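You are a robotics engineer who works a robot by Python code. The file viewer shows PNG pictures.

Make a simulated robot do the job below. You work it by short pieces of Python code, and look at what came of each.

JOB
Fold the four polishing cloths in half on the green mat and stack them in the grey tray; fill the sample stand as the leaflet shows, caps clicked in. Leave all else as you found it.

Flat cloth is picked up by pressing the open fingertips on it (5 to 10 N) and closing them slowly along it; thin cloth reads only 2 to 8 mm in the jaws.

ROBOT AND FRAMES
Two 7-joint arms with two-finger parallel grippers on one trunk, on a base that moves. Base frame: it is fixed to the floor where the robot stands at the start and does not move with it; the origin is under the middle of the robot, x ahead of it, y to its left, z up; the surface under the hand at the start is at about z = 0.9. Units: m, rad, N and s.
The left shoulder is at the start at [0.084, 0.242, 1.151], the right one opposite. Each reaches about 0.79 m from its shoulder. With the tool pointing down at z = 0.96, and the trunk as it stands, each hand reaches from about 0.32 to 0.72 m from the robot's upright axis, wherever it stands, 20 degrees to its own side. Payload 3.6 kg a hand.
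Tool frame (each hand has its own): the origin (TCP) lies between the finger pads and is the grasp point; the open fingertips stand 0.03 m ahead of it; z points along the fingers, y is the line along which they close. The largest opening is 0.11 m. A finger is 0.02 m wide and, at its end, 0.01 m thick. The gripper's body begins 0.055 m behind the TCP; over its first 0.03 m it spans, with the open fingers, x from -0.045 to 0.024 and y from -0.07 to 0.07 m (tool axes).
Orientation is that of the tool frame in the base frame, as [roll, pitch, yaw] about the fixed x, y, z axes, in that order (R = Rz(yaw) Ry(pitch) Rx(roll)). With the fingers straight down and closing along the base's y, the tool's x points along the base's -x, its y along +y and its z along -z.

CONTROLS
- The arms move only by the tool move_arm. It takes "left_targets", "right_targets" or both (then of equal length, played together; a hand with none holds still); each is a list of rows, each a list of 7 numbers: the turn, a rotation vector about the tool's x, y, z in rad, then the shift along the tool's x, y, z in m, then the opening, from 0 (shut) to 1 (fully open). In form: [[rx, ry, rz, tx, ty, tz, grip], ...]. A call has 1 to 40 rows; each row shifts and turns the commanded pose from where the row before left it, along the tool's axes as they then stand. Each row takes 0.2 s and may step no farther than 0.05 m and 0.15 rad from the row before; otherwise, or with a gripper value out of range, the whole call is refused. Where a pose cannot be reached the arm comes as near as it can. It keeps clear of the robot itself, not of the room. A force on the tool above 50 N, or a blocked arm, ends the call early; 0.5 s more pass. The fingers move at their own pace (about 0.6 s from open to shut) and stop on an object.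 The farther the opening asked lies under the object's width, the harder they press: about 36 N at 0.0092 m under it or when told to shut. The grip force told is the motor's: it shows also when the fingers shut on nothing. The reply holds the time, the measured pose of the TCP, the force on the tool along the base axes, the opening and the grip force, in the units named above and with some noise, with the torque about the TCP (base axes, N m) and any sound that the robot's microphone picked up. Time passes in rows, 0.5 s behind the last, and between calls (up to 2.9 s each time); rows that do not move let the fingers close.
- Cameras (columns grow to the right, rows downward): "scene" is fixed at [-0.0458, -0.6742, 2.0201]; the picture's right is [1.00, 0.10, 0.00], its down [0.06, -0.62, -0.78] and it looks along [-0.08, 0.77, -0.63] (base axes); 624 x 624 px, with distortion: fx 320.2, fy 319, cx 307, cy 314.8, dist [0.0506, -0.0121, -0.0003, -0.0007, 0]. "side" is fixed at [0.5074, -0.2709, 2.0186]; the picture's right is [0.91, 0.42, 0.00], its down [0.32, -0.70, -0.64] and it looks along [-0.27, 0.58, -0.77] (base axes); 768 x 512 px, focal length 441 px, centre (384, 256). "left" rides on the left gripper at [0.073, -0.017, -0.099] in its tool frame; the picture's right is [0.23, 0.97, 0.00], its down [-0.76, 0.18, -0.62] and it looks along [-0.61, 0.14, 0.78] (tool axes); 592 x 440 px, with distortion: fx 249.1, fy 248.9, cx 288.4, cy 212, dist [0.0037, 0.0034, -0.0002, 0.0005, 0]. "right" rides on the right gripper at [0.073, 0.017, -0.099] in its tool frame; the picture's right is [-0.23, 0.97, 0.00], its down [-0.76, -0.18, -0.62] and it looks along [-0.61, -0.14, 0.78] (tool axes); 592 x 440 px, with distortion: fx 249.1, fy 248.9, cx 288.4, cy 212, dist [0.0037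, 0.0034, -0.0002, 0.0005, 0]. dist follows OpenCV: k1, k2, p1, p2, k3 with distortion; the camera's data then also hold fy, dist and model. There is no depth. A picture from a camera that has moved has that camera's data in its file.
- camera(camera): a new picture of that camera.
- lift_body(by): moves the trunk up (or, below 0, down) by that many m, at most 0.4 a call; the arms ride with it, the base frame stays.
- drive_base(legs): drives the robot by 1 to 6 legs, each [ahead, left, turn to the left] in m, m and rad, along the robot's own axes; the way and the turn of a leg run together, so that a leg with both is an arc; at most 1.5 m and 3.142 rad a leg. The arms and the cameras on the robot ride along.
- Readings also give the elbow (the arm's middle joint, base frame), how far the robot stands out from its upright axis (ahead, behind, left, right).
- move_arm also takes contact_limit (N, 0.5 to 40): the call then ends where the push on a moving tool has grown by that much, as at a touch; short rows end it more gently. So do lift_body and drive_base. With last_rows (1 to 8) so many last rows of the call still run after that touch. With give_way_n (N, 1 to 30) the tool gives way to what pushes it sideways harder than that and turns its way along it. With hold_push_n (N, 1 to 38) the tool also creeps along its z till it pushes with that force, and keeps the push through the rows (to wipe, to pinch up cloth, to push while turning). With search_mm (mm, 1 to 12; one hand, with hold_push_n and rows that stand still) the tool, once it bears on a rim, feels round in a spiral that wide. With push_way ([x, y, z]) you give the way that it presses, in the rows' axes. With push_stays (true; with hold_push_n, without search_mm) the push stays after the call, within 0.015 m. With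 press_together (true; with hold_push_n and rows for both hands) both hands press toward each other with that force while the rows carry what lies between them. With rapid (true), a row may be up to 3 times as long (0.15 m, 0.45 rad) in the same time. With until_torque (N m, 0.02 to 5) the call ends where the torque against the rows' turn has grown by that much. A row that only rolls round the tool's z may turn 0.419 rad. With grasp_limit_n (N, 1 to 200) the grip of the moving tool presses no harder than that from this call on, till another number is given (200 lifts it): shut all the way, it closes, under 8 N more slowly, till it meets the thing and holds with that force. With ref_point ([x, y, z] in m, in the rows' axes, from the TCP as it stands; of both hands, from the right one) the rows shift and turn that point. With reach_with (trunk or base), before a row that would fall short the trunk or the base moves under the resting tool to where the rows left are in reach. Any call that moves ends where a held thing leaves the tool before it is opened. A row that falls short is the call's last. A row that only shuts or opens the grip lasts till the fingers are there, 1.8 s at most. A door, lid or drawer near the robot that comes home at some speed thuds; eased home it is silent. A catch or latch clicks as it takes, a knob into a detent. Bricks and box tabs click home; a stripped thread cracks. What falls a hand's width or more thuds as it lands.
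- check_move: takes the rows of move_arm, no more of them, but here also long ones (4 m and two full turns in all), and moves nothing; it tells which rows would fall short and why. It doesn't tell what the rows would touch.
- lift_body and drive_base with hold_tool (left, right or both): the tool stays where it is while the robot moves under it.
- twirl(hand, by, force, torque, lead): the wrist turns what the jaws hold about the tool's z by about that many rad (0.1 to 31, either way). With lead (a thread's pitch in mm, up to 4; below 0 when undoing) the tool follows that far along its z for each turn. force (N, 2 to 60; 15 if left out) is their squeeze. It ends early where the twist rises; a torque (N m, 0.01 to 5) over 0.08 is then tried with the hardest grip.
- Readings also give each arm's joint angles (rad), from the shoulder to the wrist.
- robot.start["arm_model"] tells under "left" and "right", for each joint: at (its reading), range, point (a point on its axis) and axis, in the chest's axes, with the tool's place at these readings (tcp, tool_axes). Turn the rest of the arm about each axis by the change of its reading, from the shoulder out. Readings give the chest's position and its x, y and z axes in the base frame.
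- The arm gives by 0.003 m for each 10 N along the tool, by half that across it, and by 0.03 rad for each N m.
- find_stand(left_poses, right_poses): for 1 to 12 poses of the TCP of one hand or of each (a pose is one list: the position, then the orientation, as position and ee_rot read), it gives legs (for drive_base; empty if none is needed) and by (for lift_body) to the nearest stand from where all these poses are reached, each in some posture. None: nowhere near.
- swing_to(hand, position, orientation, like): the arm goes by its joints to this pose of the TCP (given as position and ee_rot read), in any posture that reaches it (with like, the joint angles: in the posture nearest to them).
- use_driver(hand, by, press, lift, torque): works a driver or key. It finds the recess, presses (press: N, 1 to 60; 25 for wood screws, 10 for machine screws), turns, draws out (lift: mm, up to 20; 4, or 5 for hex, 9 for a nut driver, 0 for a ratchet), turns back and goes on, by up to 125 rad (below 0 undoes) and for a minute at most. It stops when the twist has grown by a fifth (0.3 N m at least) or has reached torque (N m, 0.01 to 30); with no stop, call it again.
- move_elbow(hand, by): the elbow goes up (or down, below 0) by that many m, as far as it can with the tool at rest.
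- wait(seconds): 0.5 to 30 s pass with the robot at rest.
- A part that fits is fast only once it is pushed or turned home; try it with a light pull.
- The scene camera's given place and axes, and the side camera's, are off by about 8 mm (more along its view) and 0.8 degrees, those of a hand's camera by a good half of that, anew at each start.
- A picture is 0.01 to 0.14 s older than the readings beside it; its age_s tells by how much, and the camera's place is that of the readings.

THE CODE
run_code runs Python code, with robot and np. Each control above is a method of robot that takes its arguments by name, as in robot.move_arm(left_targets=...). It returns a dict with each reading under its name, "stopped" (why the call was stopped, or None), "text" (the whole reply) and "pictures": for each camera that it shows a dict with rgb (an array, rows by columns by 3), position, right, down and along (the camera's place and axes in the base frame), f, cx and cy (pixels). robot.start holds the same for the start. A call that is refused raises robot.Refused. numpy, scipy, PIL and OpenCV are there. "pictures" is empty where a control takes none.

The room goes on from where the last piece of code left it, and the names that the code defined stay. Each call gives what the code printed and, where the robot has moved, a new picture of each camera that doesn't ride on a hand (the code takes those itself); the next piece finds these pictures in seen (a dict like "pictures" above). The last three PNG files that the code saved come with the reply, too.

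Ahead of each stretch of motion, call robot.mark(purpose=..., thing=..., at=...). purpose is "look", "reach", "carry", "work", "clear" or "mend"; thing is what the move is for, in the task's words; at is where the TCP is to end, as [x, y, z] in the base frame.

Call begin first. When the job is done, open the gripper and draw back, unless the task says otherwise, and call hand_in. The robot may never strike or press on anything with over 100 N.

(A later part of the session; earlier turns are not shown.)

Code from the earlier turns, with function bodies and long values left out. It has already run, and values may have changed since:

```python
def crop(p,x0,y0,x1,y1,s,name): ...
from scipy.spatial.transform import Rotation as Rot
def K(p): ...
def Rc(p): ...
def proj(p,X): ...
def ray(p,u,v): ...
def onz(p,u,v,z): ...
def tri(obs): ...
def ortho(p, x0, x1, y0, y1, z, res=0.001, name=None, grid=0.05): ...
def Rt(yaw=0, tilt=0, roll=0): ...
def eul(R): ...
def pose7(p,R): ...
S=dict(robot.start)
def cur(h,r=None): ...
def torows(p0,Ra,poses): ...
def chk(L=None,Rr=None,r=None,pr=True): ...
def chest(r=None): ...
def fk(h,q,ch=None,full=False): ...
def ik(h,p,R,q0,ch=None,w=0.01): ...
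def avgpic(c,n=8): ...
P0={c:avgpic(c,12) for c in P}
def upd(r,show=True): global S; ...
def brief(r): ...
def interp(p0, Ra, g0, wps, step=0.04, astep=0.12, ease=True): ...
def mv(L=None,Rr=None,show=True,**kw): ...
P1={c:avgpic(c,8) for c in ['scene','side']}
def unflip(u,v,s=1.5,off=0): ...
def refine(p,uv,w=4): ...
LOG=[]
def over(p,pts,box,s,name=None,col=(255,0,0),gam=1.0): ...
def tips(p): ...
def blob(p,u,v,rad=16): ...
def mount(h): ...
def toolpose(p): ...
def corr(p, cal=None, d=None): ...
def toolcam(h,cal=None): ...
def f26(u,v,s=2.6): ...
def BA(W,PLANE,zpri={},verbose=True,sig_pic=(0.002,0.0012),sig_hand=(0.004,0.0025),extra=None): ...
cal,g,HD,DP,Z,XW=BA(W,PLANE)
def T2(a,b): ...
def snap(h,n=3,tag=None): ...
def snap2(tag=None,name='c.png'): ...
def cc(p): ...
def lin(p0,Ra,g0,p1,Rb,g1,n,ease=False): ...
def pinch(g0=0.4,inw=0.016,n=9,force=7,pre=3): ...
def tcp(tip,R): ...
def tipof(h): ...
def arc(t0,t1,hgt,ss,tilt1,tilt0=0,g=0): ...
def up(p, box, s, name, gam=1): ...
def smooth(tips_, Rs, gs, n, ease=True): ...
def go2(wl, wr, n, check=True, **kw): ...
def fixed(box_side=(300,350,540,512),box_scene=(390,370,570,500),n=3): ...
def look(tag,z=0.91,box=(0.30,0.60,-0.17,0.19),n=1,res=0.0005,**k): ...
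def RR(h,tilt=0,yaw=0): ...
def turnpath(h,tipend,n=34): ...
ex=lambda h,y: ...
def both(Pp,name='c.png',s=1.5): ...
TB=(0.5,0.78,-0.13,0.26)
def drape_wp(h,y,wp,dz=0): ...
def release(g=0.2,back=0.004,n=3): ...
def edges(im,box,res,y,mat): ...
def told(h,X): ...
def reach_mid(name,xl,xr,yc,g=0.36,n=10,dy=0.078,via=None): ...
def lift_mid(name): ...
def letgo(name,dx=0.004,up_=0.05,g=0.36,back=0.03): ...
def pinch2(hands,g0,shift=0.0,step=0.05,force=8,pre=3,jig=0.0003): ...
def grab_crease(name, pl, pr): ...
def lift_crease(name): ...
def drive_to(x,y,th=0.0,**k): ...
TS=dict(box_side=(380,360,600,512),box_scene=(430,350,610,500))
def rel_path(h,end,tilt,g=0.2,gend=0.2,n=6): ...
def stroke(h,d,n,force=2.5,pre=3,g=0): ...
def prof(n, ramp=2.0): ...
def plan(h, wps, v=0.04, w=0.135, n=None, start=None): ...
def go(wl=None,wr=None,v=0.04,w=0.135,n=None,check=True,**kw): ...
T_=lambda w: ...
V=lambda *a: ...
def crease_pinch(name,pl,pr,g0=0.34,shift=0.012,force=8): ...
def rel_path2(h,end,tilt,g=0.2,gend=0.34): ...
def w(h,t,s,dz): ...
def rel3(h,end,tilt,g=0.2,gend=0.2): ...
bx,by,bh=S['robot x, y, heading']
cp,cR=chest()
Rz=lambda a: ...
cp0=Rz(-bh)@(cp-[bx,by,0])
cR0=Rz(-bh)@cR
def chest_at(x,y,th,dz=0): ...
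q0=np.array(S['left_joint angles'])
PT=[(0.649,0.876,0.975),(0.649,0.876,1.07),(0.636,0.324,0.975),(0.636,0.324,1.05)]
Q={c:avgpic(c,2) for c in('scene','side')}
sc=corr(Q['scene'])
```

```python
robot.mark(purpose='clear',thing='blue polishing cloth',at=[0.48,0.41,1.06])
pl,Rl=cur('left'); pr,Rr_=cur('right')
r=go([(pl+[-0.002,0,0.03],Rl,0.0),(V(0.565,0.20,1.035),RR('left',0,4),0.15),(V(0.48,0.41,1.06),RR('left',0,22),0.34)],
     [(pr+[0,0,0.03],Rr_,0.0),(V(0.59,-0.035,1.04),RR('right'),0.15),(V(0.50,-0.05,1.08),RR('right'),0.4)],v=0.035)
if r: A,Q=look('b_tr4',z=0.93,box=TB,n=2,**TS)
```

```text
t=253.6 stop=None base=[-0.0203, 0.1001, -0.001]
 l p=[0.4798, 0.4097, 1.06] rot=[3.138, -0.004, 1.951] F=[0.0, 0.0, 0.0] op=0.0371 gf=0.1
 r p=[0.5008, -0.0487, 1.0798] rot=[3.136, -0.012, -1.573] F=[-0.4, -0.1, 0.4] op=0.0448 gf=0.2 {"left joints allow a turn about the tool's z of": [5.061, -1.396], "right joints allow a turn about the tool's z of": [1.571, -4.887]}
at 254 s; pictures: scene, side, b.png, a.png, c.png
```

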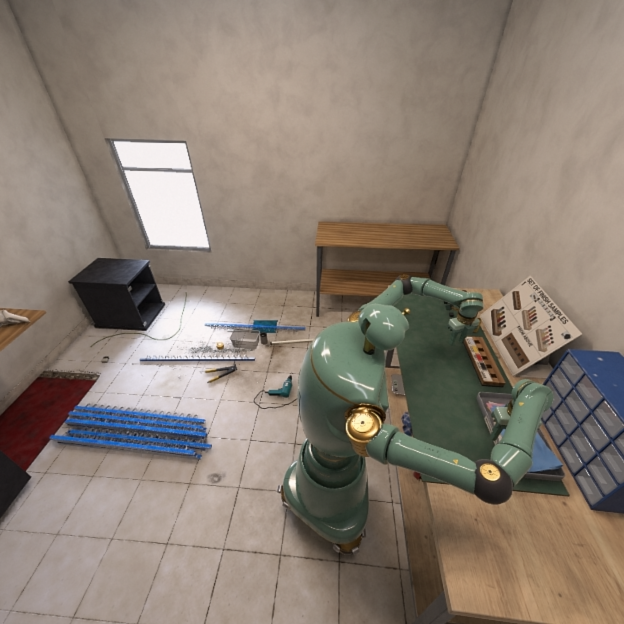

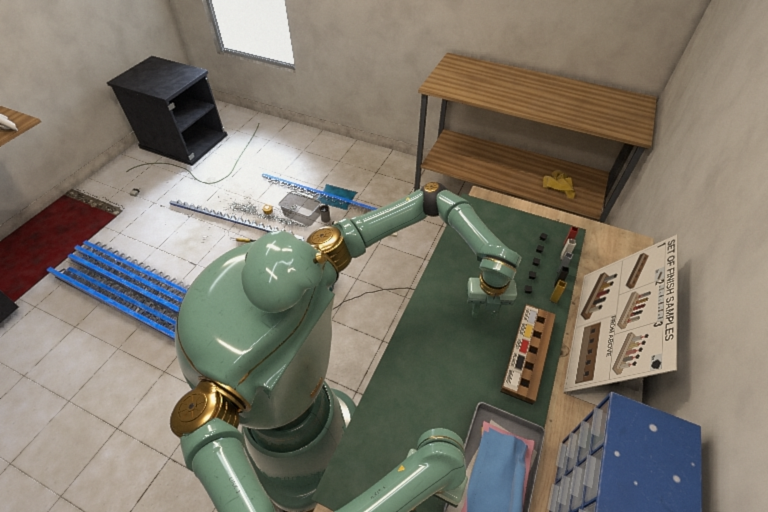

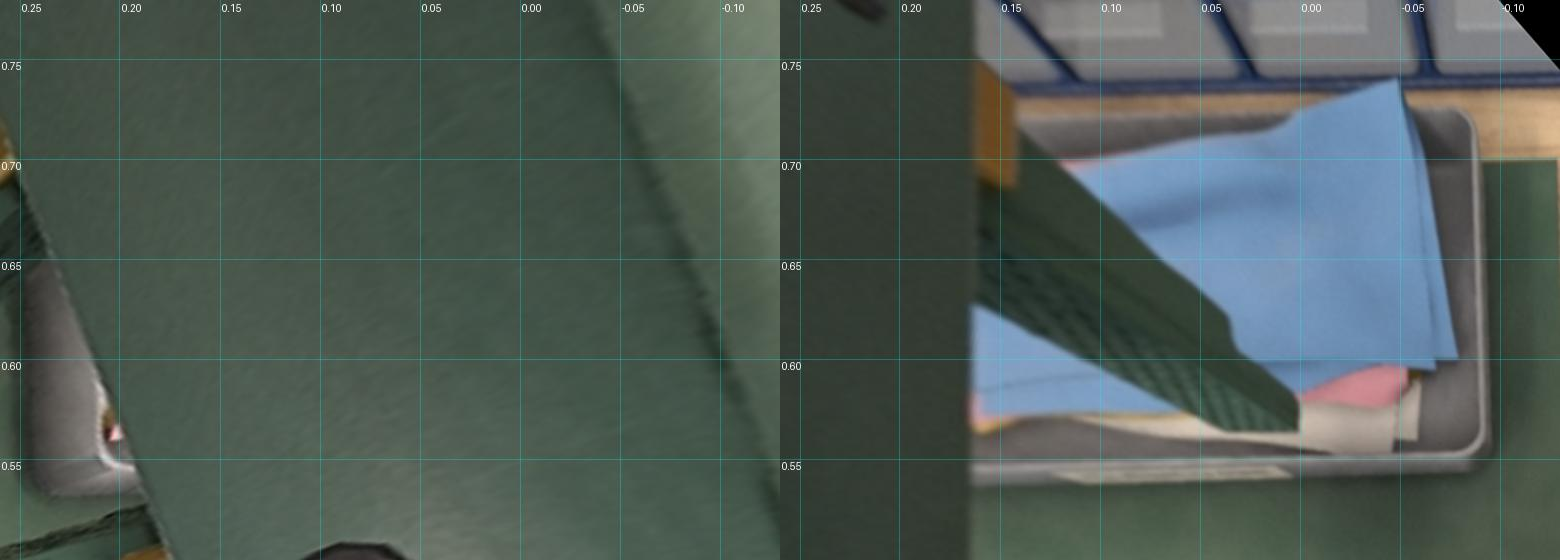

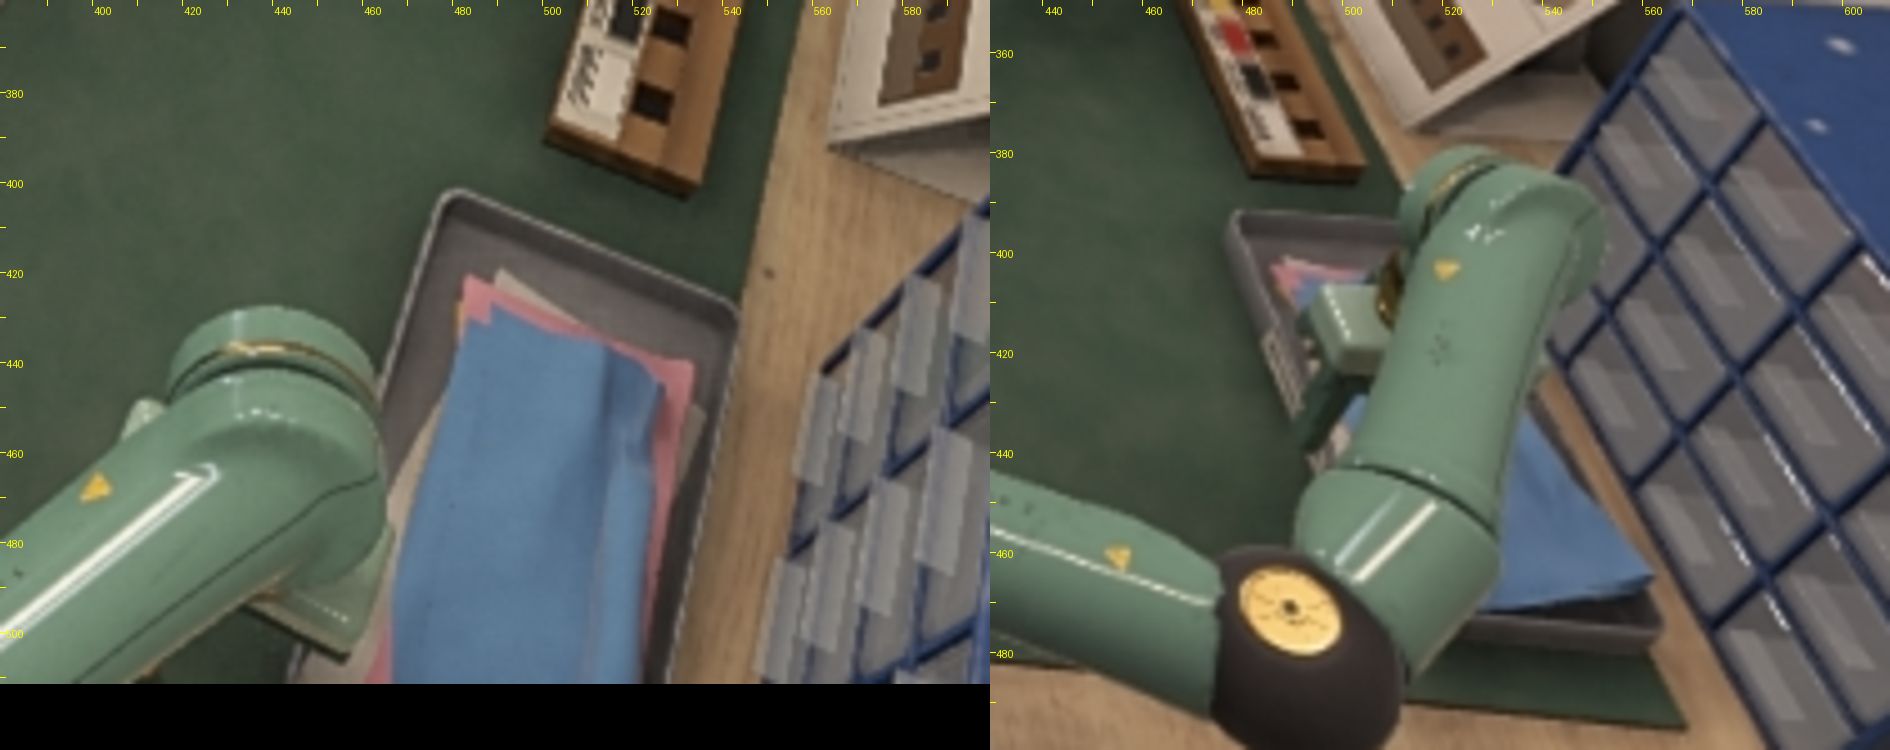

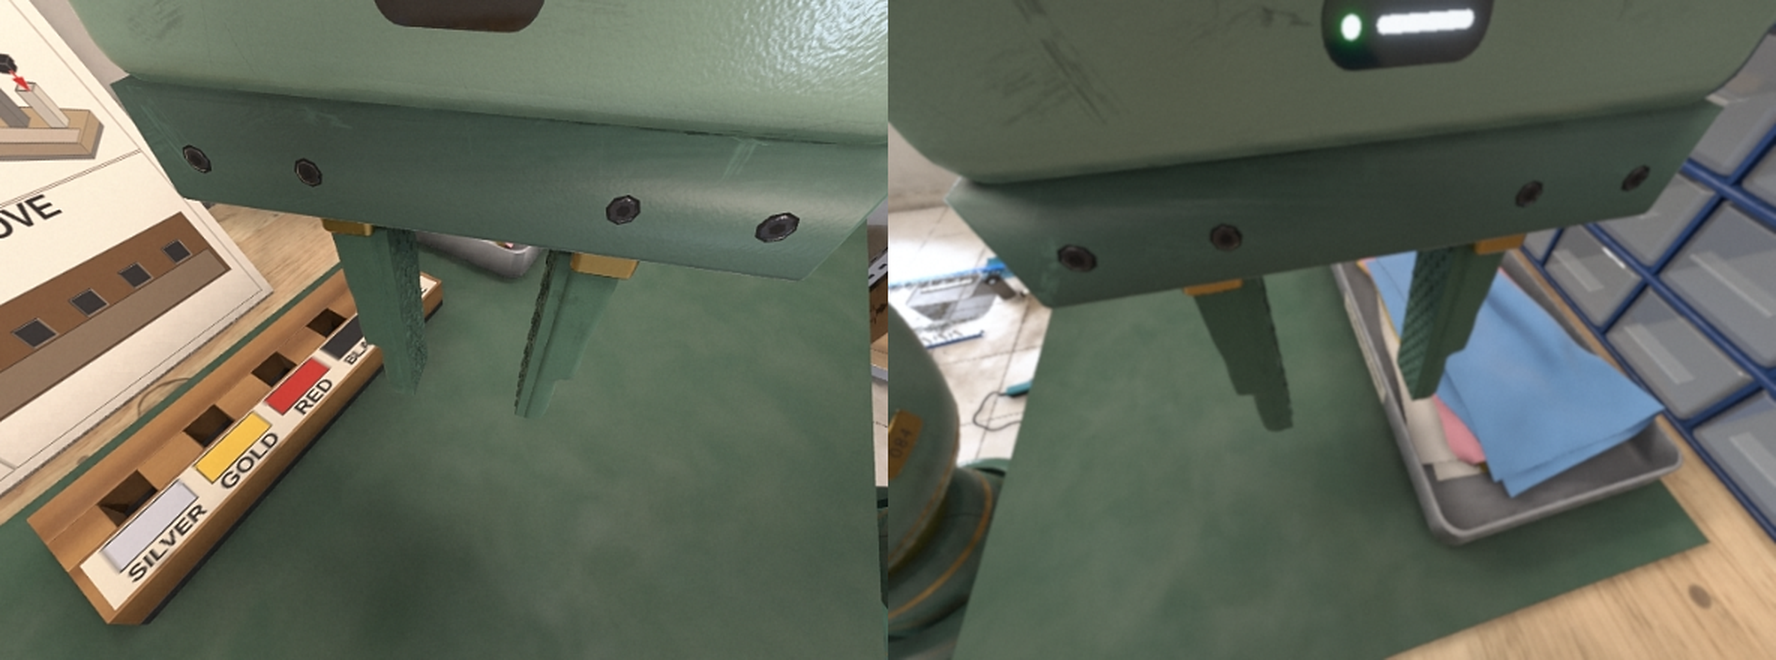

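```python
sc=corr(Q['scene']); rc2=cc(A['right'])
over(A['right'],[],(50,110,150,210),9,'b.png',gam=.8)
P3=[p for p in LOG if p['tag']=='b_tr3' and p['h']=='right'][-1]
print(tri([(rc2,*unflip(1663,409,off=888)),(cc(P3),*unflip(1666,365,off=888)),(sc,562.3,465.2)]))
print(tri([(rc2,*unflip(1663,409,off=888)),(sc,562.3,465.2)]))
for z in (0.936,0.94): 
    print(z,[np.round(onz(rc2,*unflip(u,v,off=888),z),4) for u,v in[(1672,432),(1545,305)]])
ortho(rc2,0.66,0.76,-0.11,0.05,0.939,0.0002,'c.png',0.01)
```

```text
(array([ 0.71958924, -0.0552869 ,  0.94957925]), [array([-1.3, -0.3]), array([ 2.6, -4.8]), array([ 0.1, -0.8])])
(array([ 0.72309401, -0.05391095,  0.94388601]), [array([ 0.5, -1. ]), array([ 0.2, -0.2])])
0.936 [array([ 0.7255, -0.067 ,  0.936 ]), array([0.708 , 0.0591, 0.936 ])]
0.94 [array([ 0.7215, -0.0679,  0.94  ]), array([0.7043, 0.0561, 0.94  ])]
at 254 s; pictures: b.png, c.png
```

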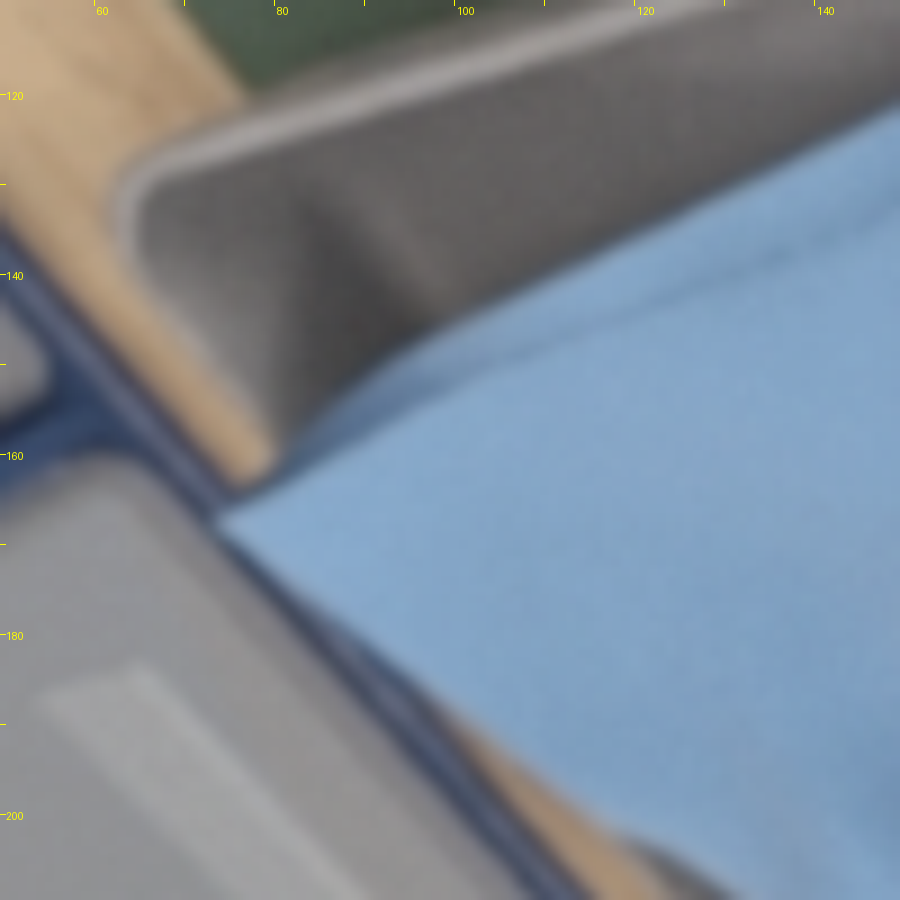

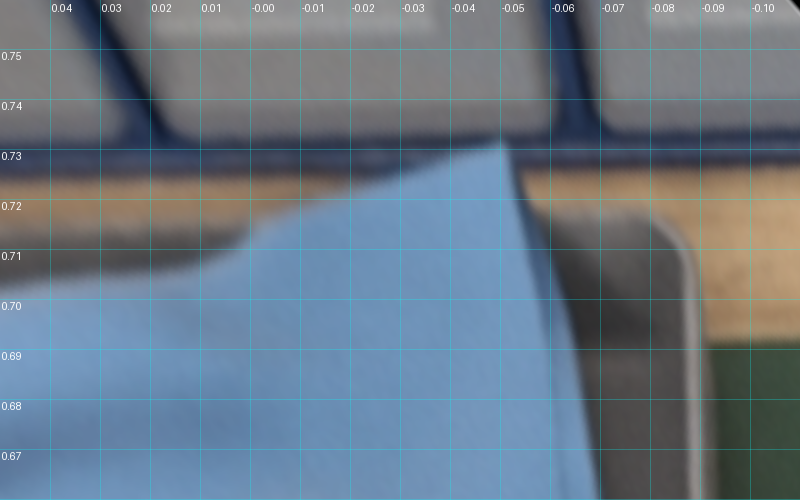

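```python
robot.mark(purpose='mend',thing='blue polishing cloth',at=[0.62,-0.074,0.965])
r=go(None,[(V(0.59,-0.068,1.03),RR('right',1),0.1),(V(0.619,-0.0735,0.985),RR('right',1),0),(V(0.620,-0.0738,0.966),RR('right',1),0)],v=0.03)
p=snap('right',2,'b_tr5'); ortho(cc(p),0.56,0.70,-0.11,-0.01,0.915,0.0002,'b.png',0.01); over(p,[],(150,60,430,260),4,'c.png',gam=.8)
t=tipof('right')+HD['right'][3:]; print(t)
```

```text
t=255.5 stop=None base=[-0.0203, 0.1001, -0.001]
 l p=[0.4802, 0.4097, 1.0599] rot=[3.138, -0.004, 1.951] F=[0.2, 0.0, 0.1] op=0.0371 gf=0.0
 r p=[0.6208, -0.0735, 0.9655] rot=[-3.126, 0.005, -1.573] F=[-0.7, 0.0, 0.2] op=0.0 gf=27.7 {"right joints allow a turn about the tool's z of": [1.571, -4.538]}
[ 0.62249928 -0.07110857  0.93495929]
at 256 s; pictures: scene, side, b.png, c.png
```

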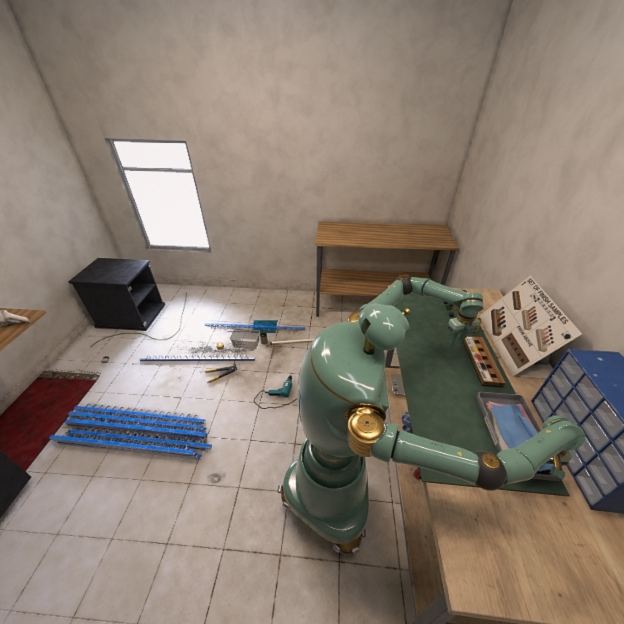

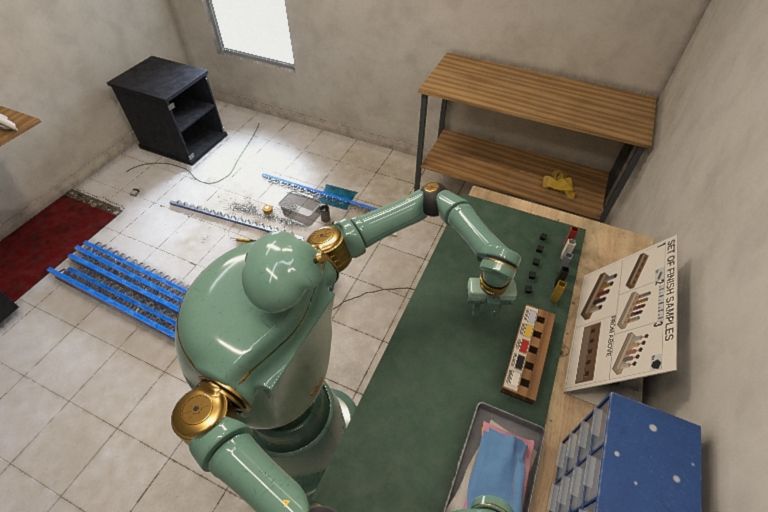

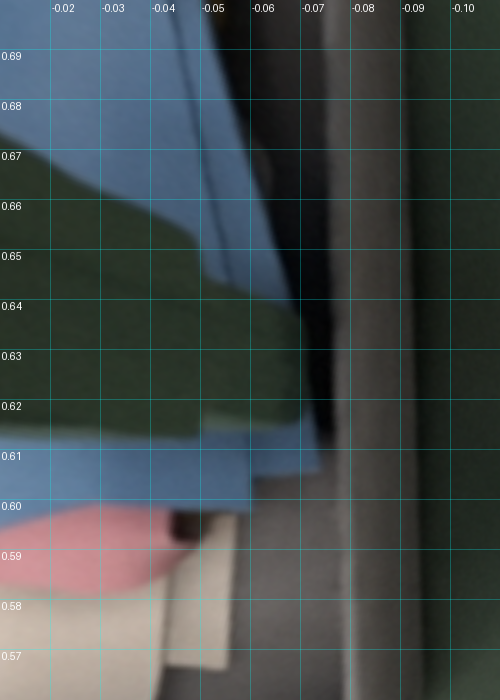

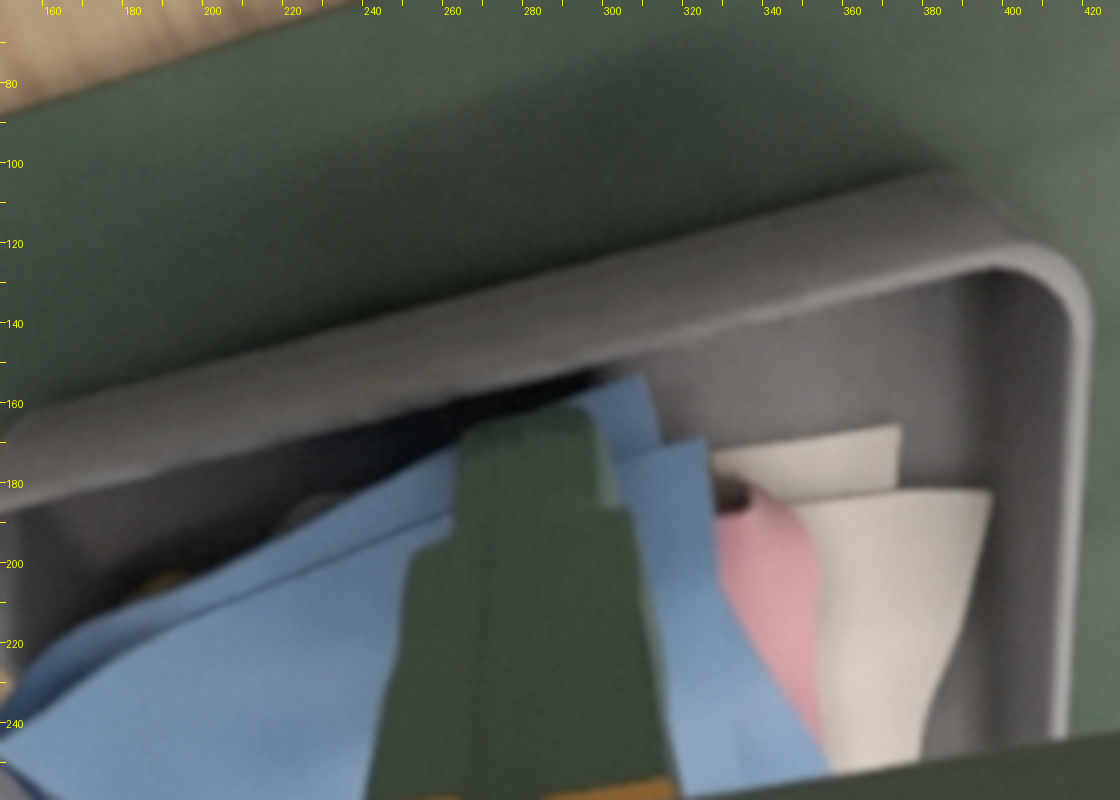

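```python
robot.mark(purpose='mend',thing='blue polishing cloth',at=[0.60,-0.073,0.946])
p,R=cur('right'); s=R.T@(V(-0.020,0.001,0)/5)
rows=[[0,0,0,0,0,0.006,0]]*2+[[0]*7]*4+[[0,0,0,*map(float,s),0]]*5
r=upd(robot.move_arm(right_targets=rows,hold_push_n=2.2))
p=snap('right',2,'b_tr6'); ortho(cc(p),0.54,0.76,-0.11,0.05,0.925,0.0003,'b.png',0.01); over(p,[],(60,60,430,280),3.5,'c.png',gam=.8)
```

```text
t=258.2 stop=None base=[-0.0203, 0.1001, -0.001]
 l p=[0.48, 0.4097, 1.0599] rot=[3.138, -0.004, 1.951] F=[0.0, 0.0, 0.1] op=0.0371 gf=0.1
 r p=[0.6003, -0.0722, 0.9473] rot=[-3.122, 0.007, -1.572] F=[0.2, 0.1, 1.5] op=0.0 gf=28.0 {"right joints allow a turn about the tool's z of": [1.396, -4.712]}
at 258 s; pictures: scene, side, b.png, c.png
```

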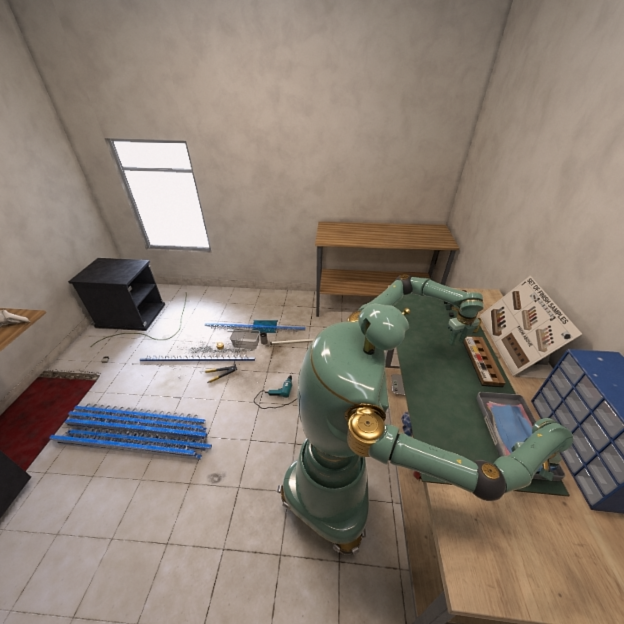

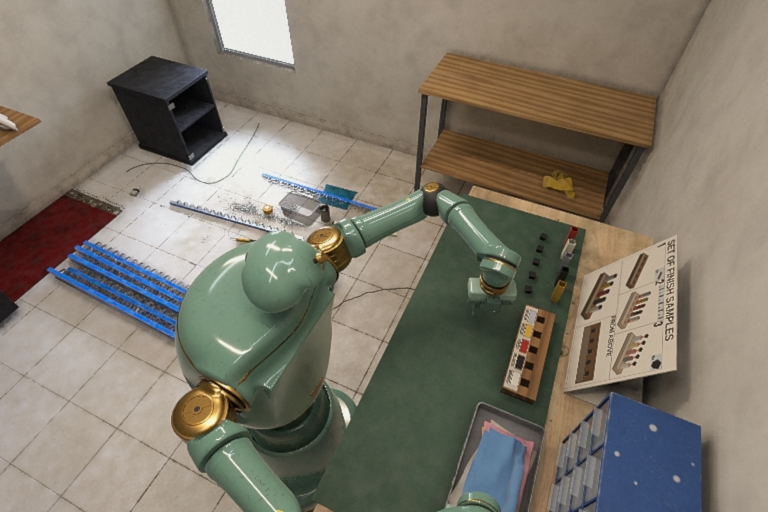

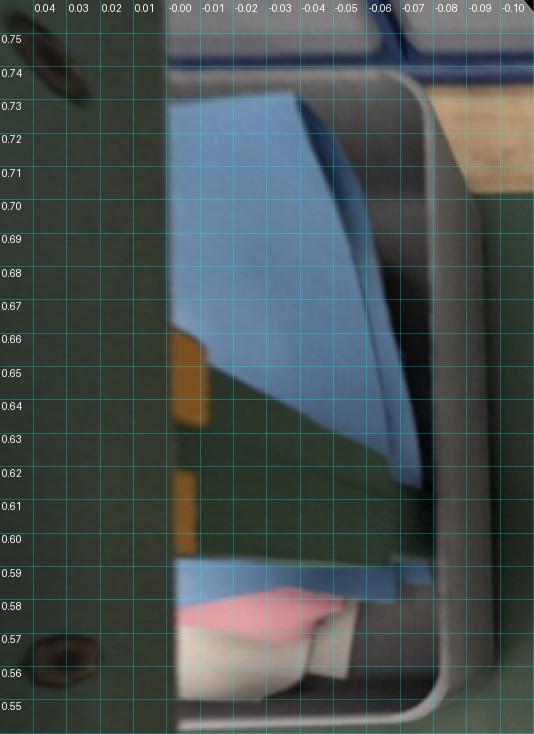

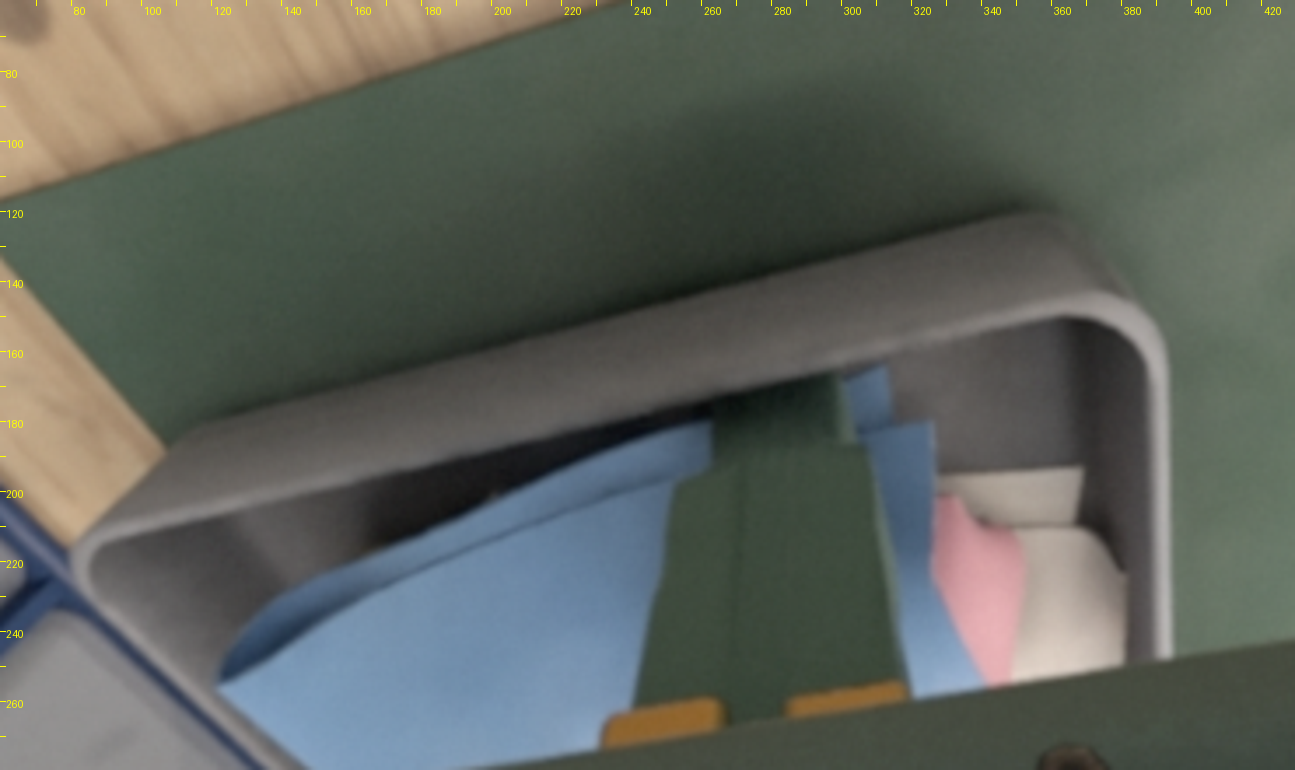

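```python
robot.mark(purpose='clear',thing='blue polishing cloth',at=[0.48,-0.06,1.08])
pr,Rr_=cur('right')
r=go(None,[(pr+[0,0,0.035],Rr_,0.0),(V(0.575,-0.068,1.04),RR('right'),0.2),(V(0.48,-0.06,1.08),RR('right'),0.6)],v=0.035)
A,Q=look('b_tr7',z=0.93,box=TB,n=2,**TS)
```

```text
t=260.2 stop=None base=[-0.0203, 0.1001, -0.001]
 l p=[0.48, 0.4097, 1.0598] rot=[3.138, -0.004, 1.951] F=[0.0, -0.1, 0.1] op=0.0371 gf=0.1
 r p=[0.4804, -0.0599, 1.0805] rot=[3.142, 0.0, -1.567] F=[-0.4, 0.0, 0.2] op=0.0661 gf=0.1 {"right joints allow a turn about the tool's z of": [1.571, -4.887]}
at 260 s; pictures: scene, side, b.png, a.png, c.png
```

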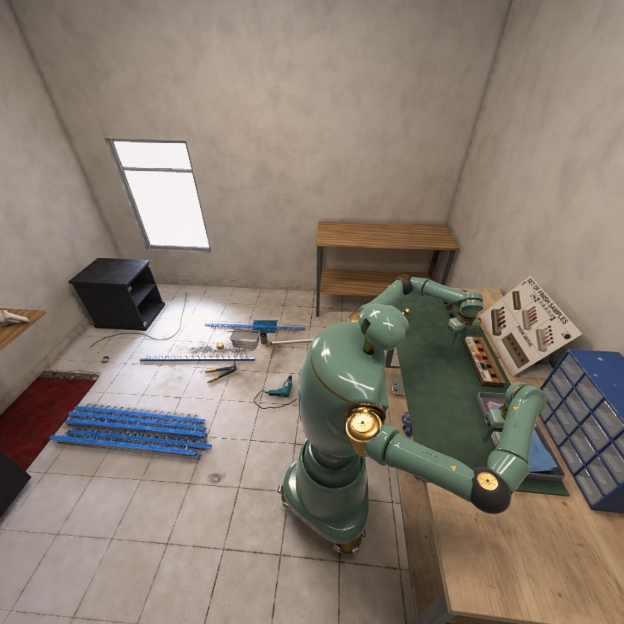

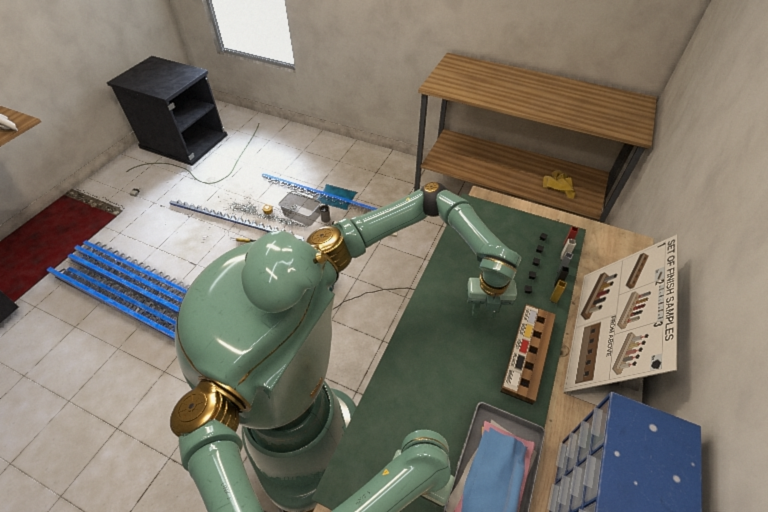

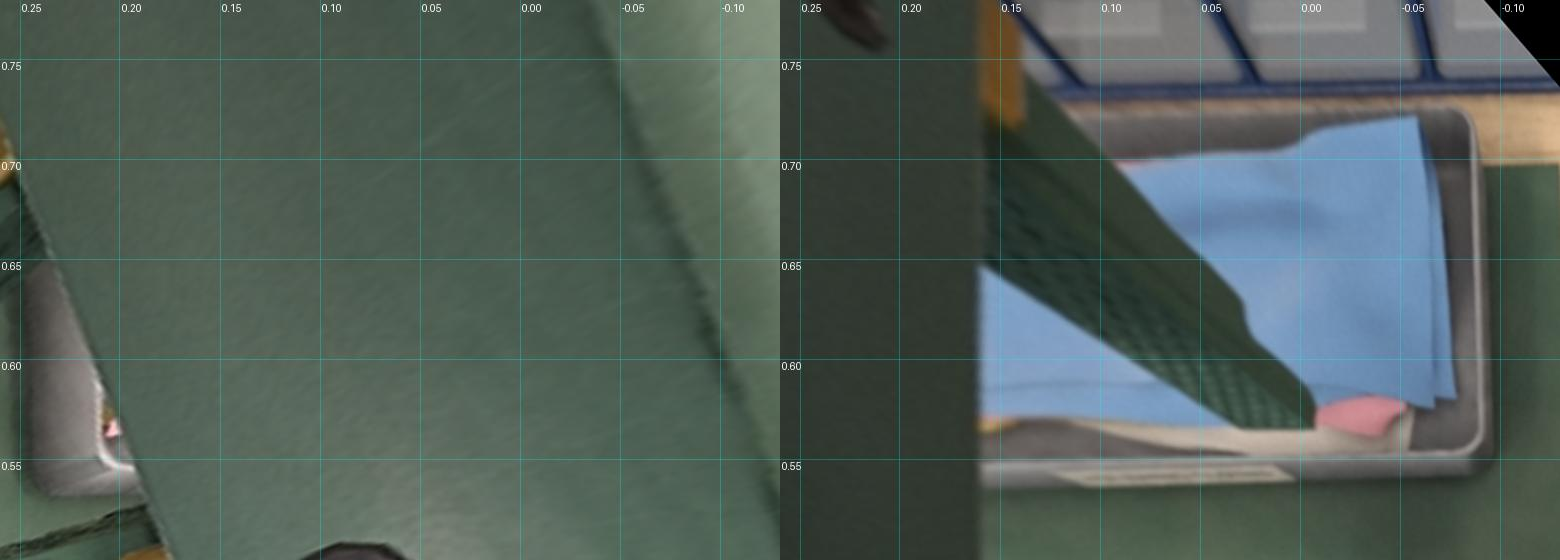

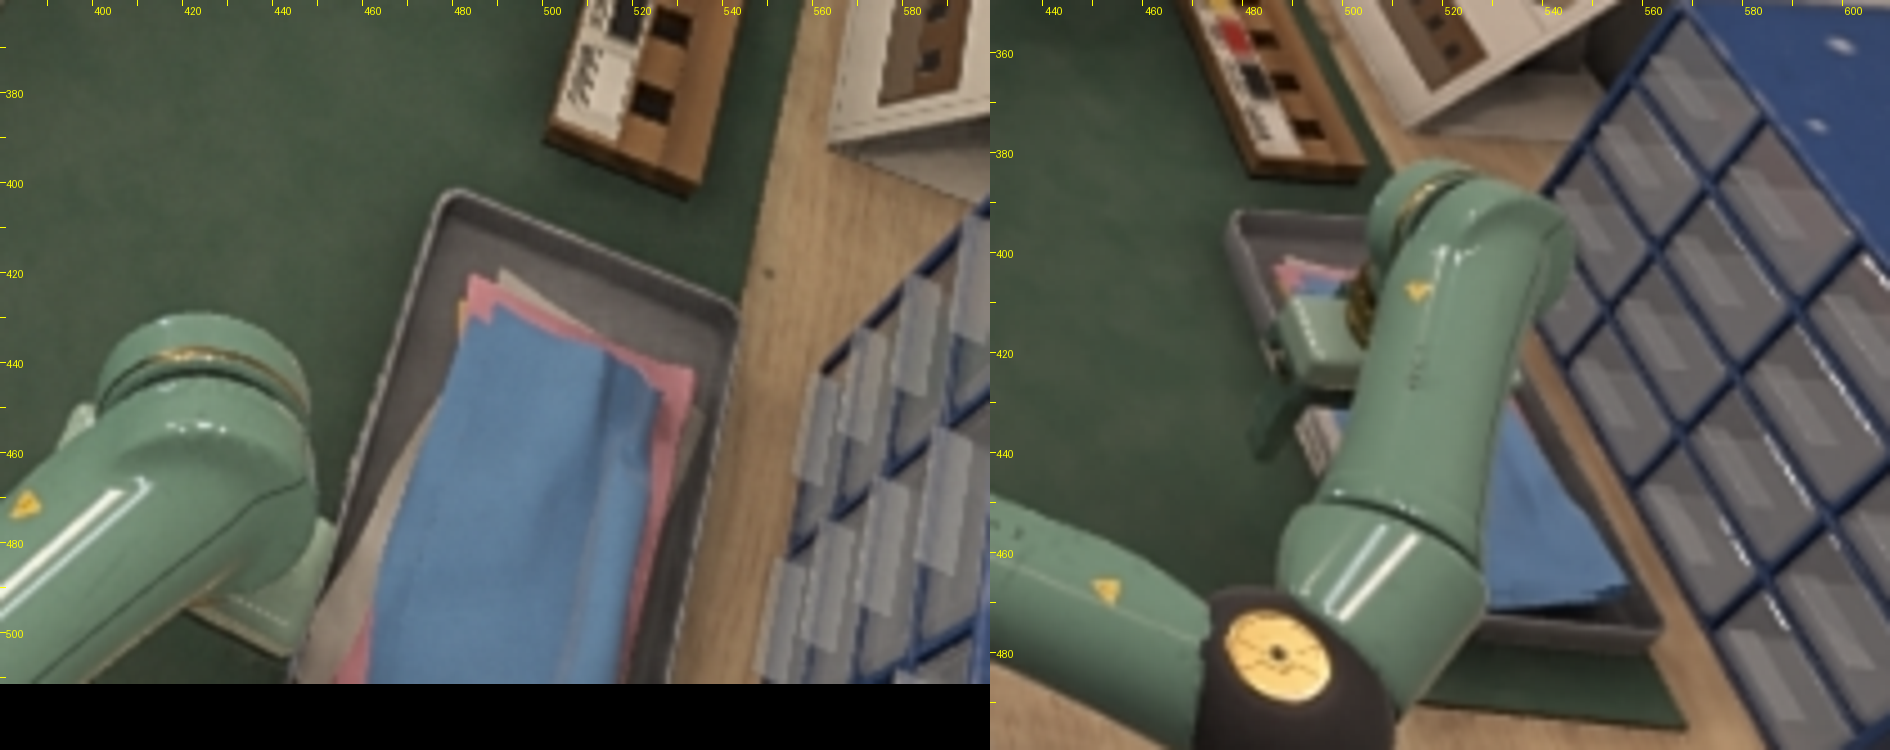

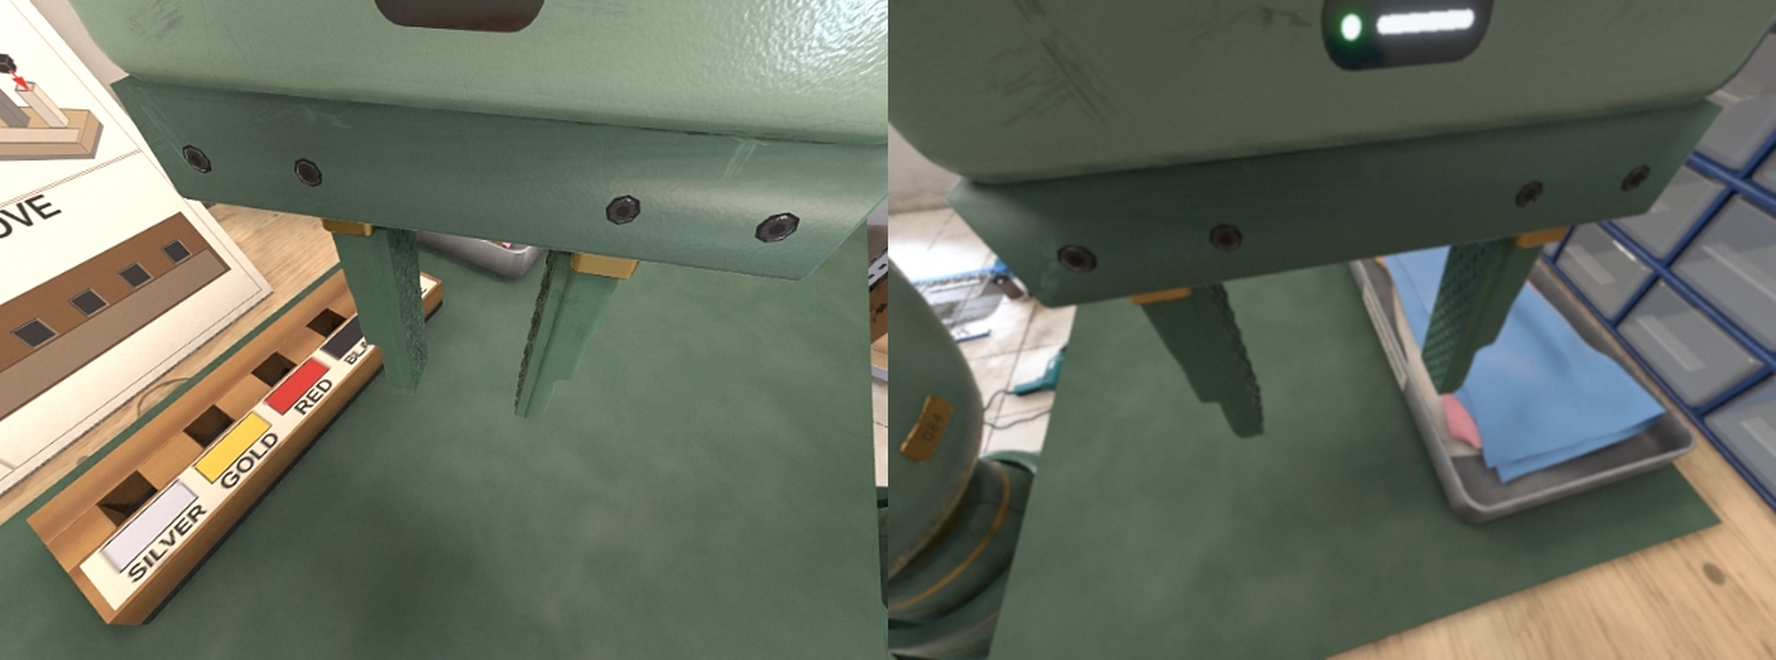

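```python
robot.mark(purpose='reach',thing='white sample tube',at=[0.575,0.53,1.06])
r=drive_to(-0.004,0.43,np.radians(-22))
SS=dict(box_side=(470,210,640,420),box_scene=(420,280,540,410))
p=snap('left',3,'s0'); Q=fixed(n=1,**SS); over(p,[],(0,0,592,440),2.5,'c.png')
```

```text
t=263.1 stop=None base=[-0.0109, 0.4399, -0.349]
 l p=[0.5696, 0.5511, 1.0599] rot=[3.138, -0.003, 1.597] F=[-0.1, 0.2, 0.2] op=0.0371 gf=0.0
 r p=[0.4064, 0.1107, 1.0804] rot=[3.14, 0.0, -1.922] F=[-0.3, 0.1, 0.1] op=0.0661 gf=0.0
at 263 s; pictures: scene, side, a.png, c.png
```

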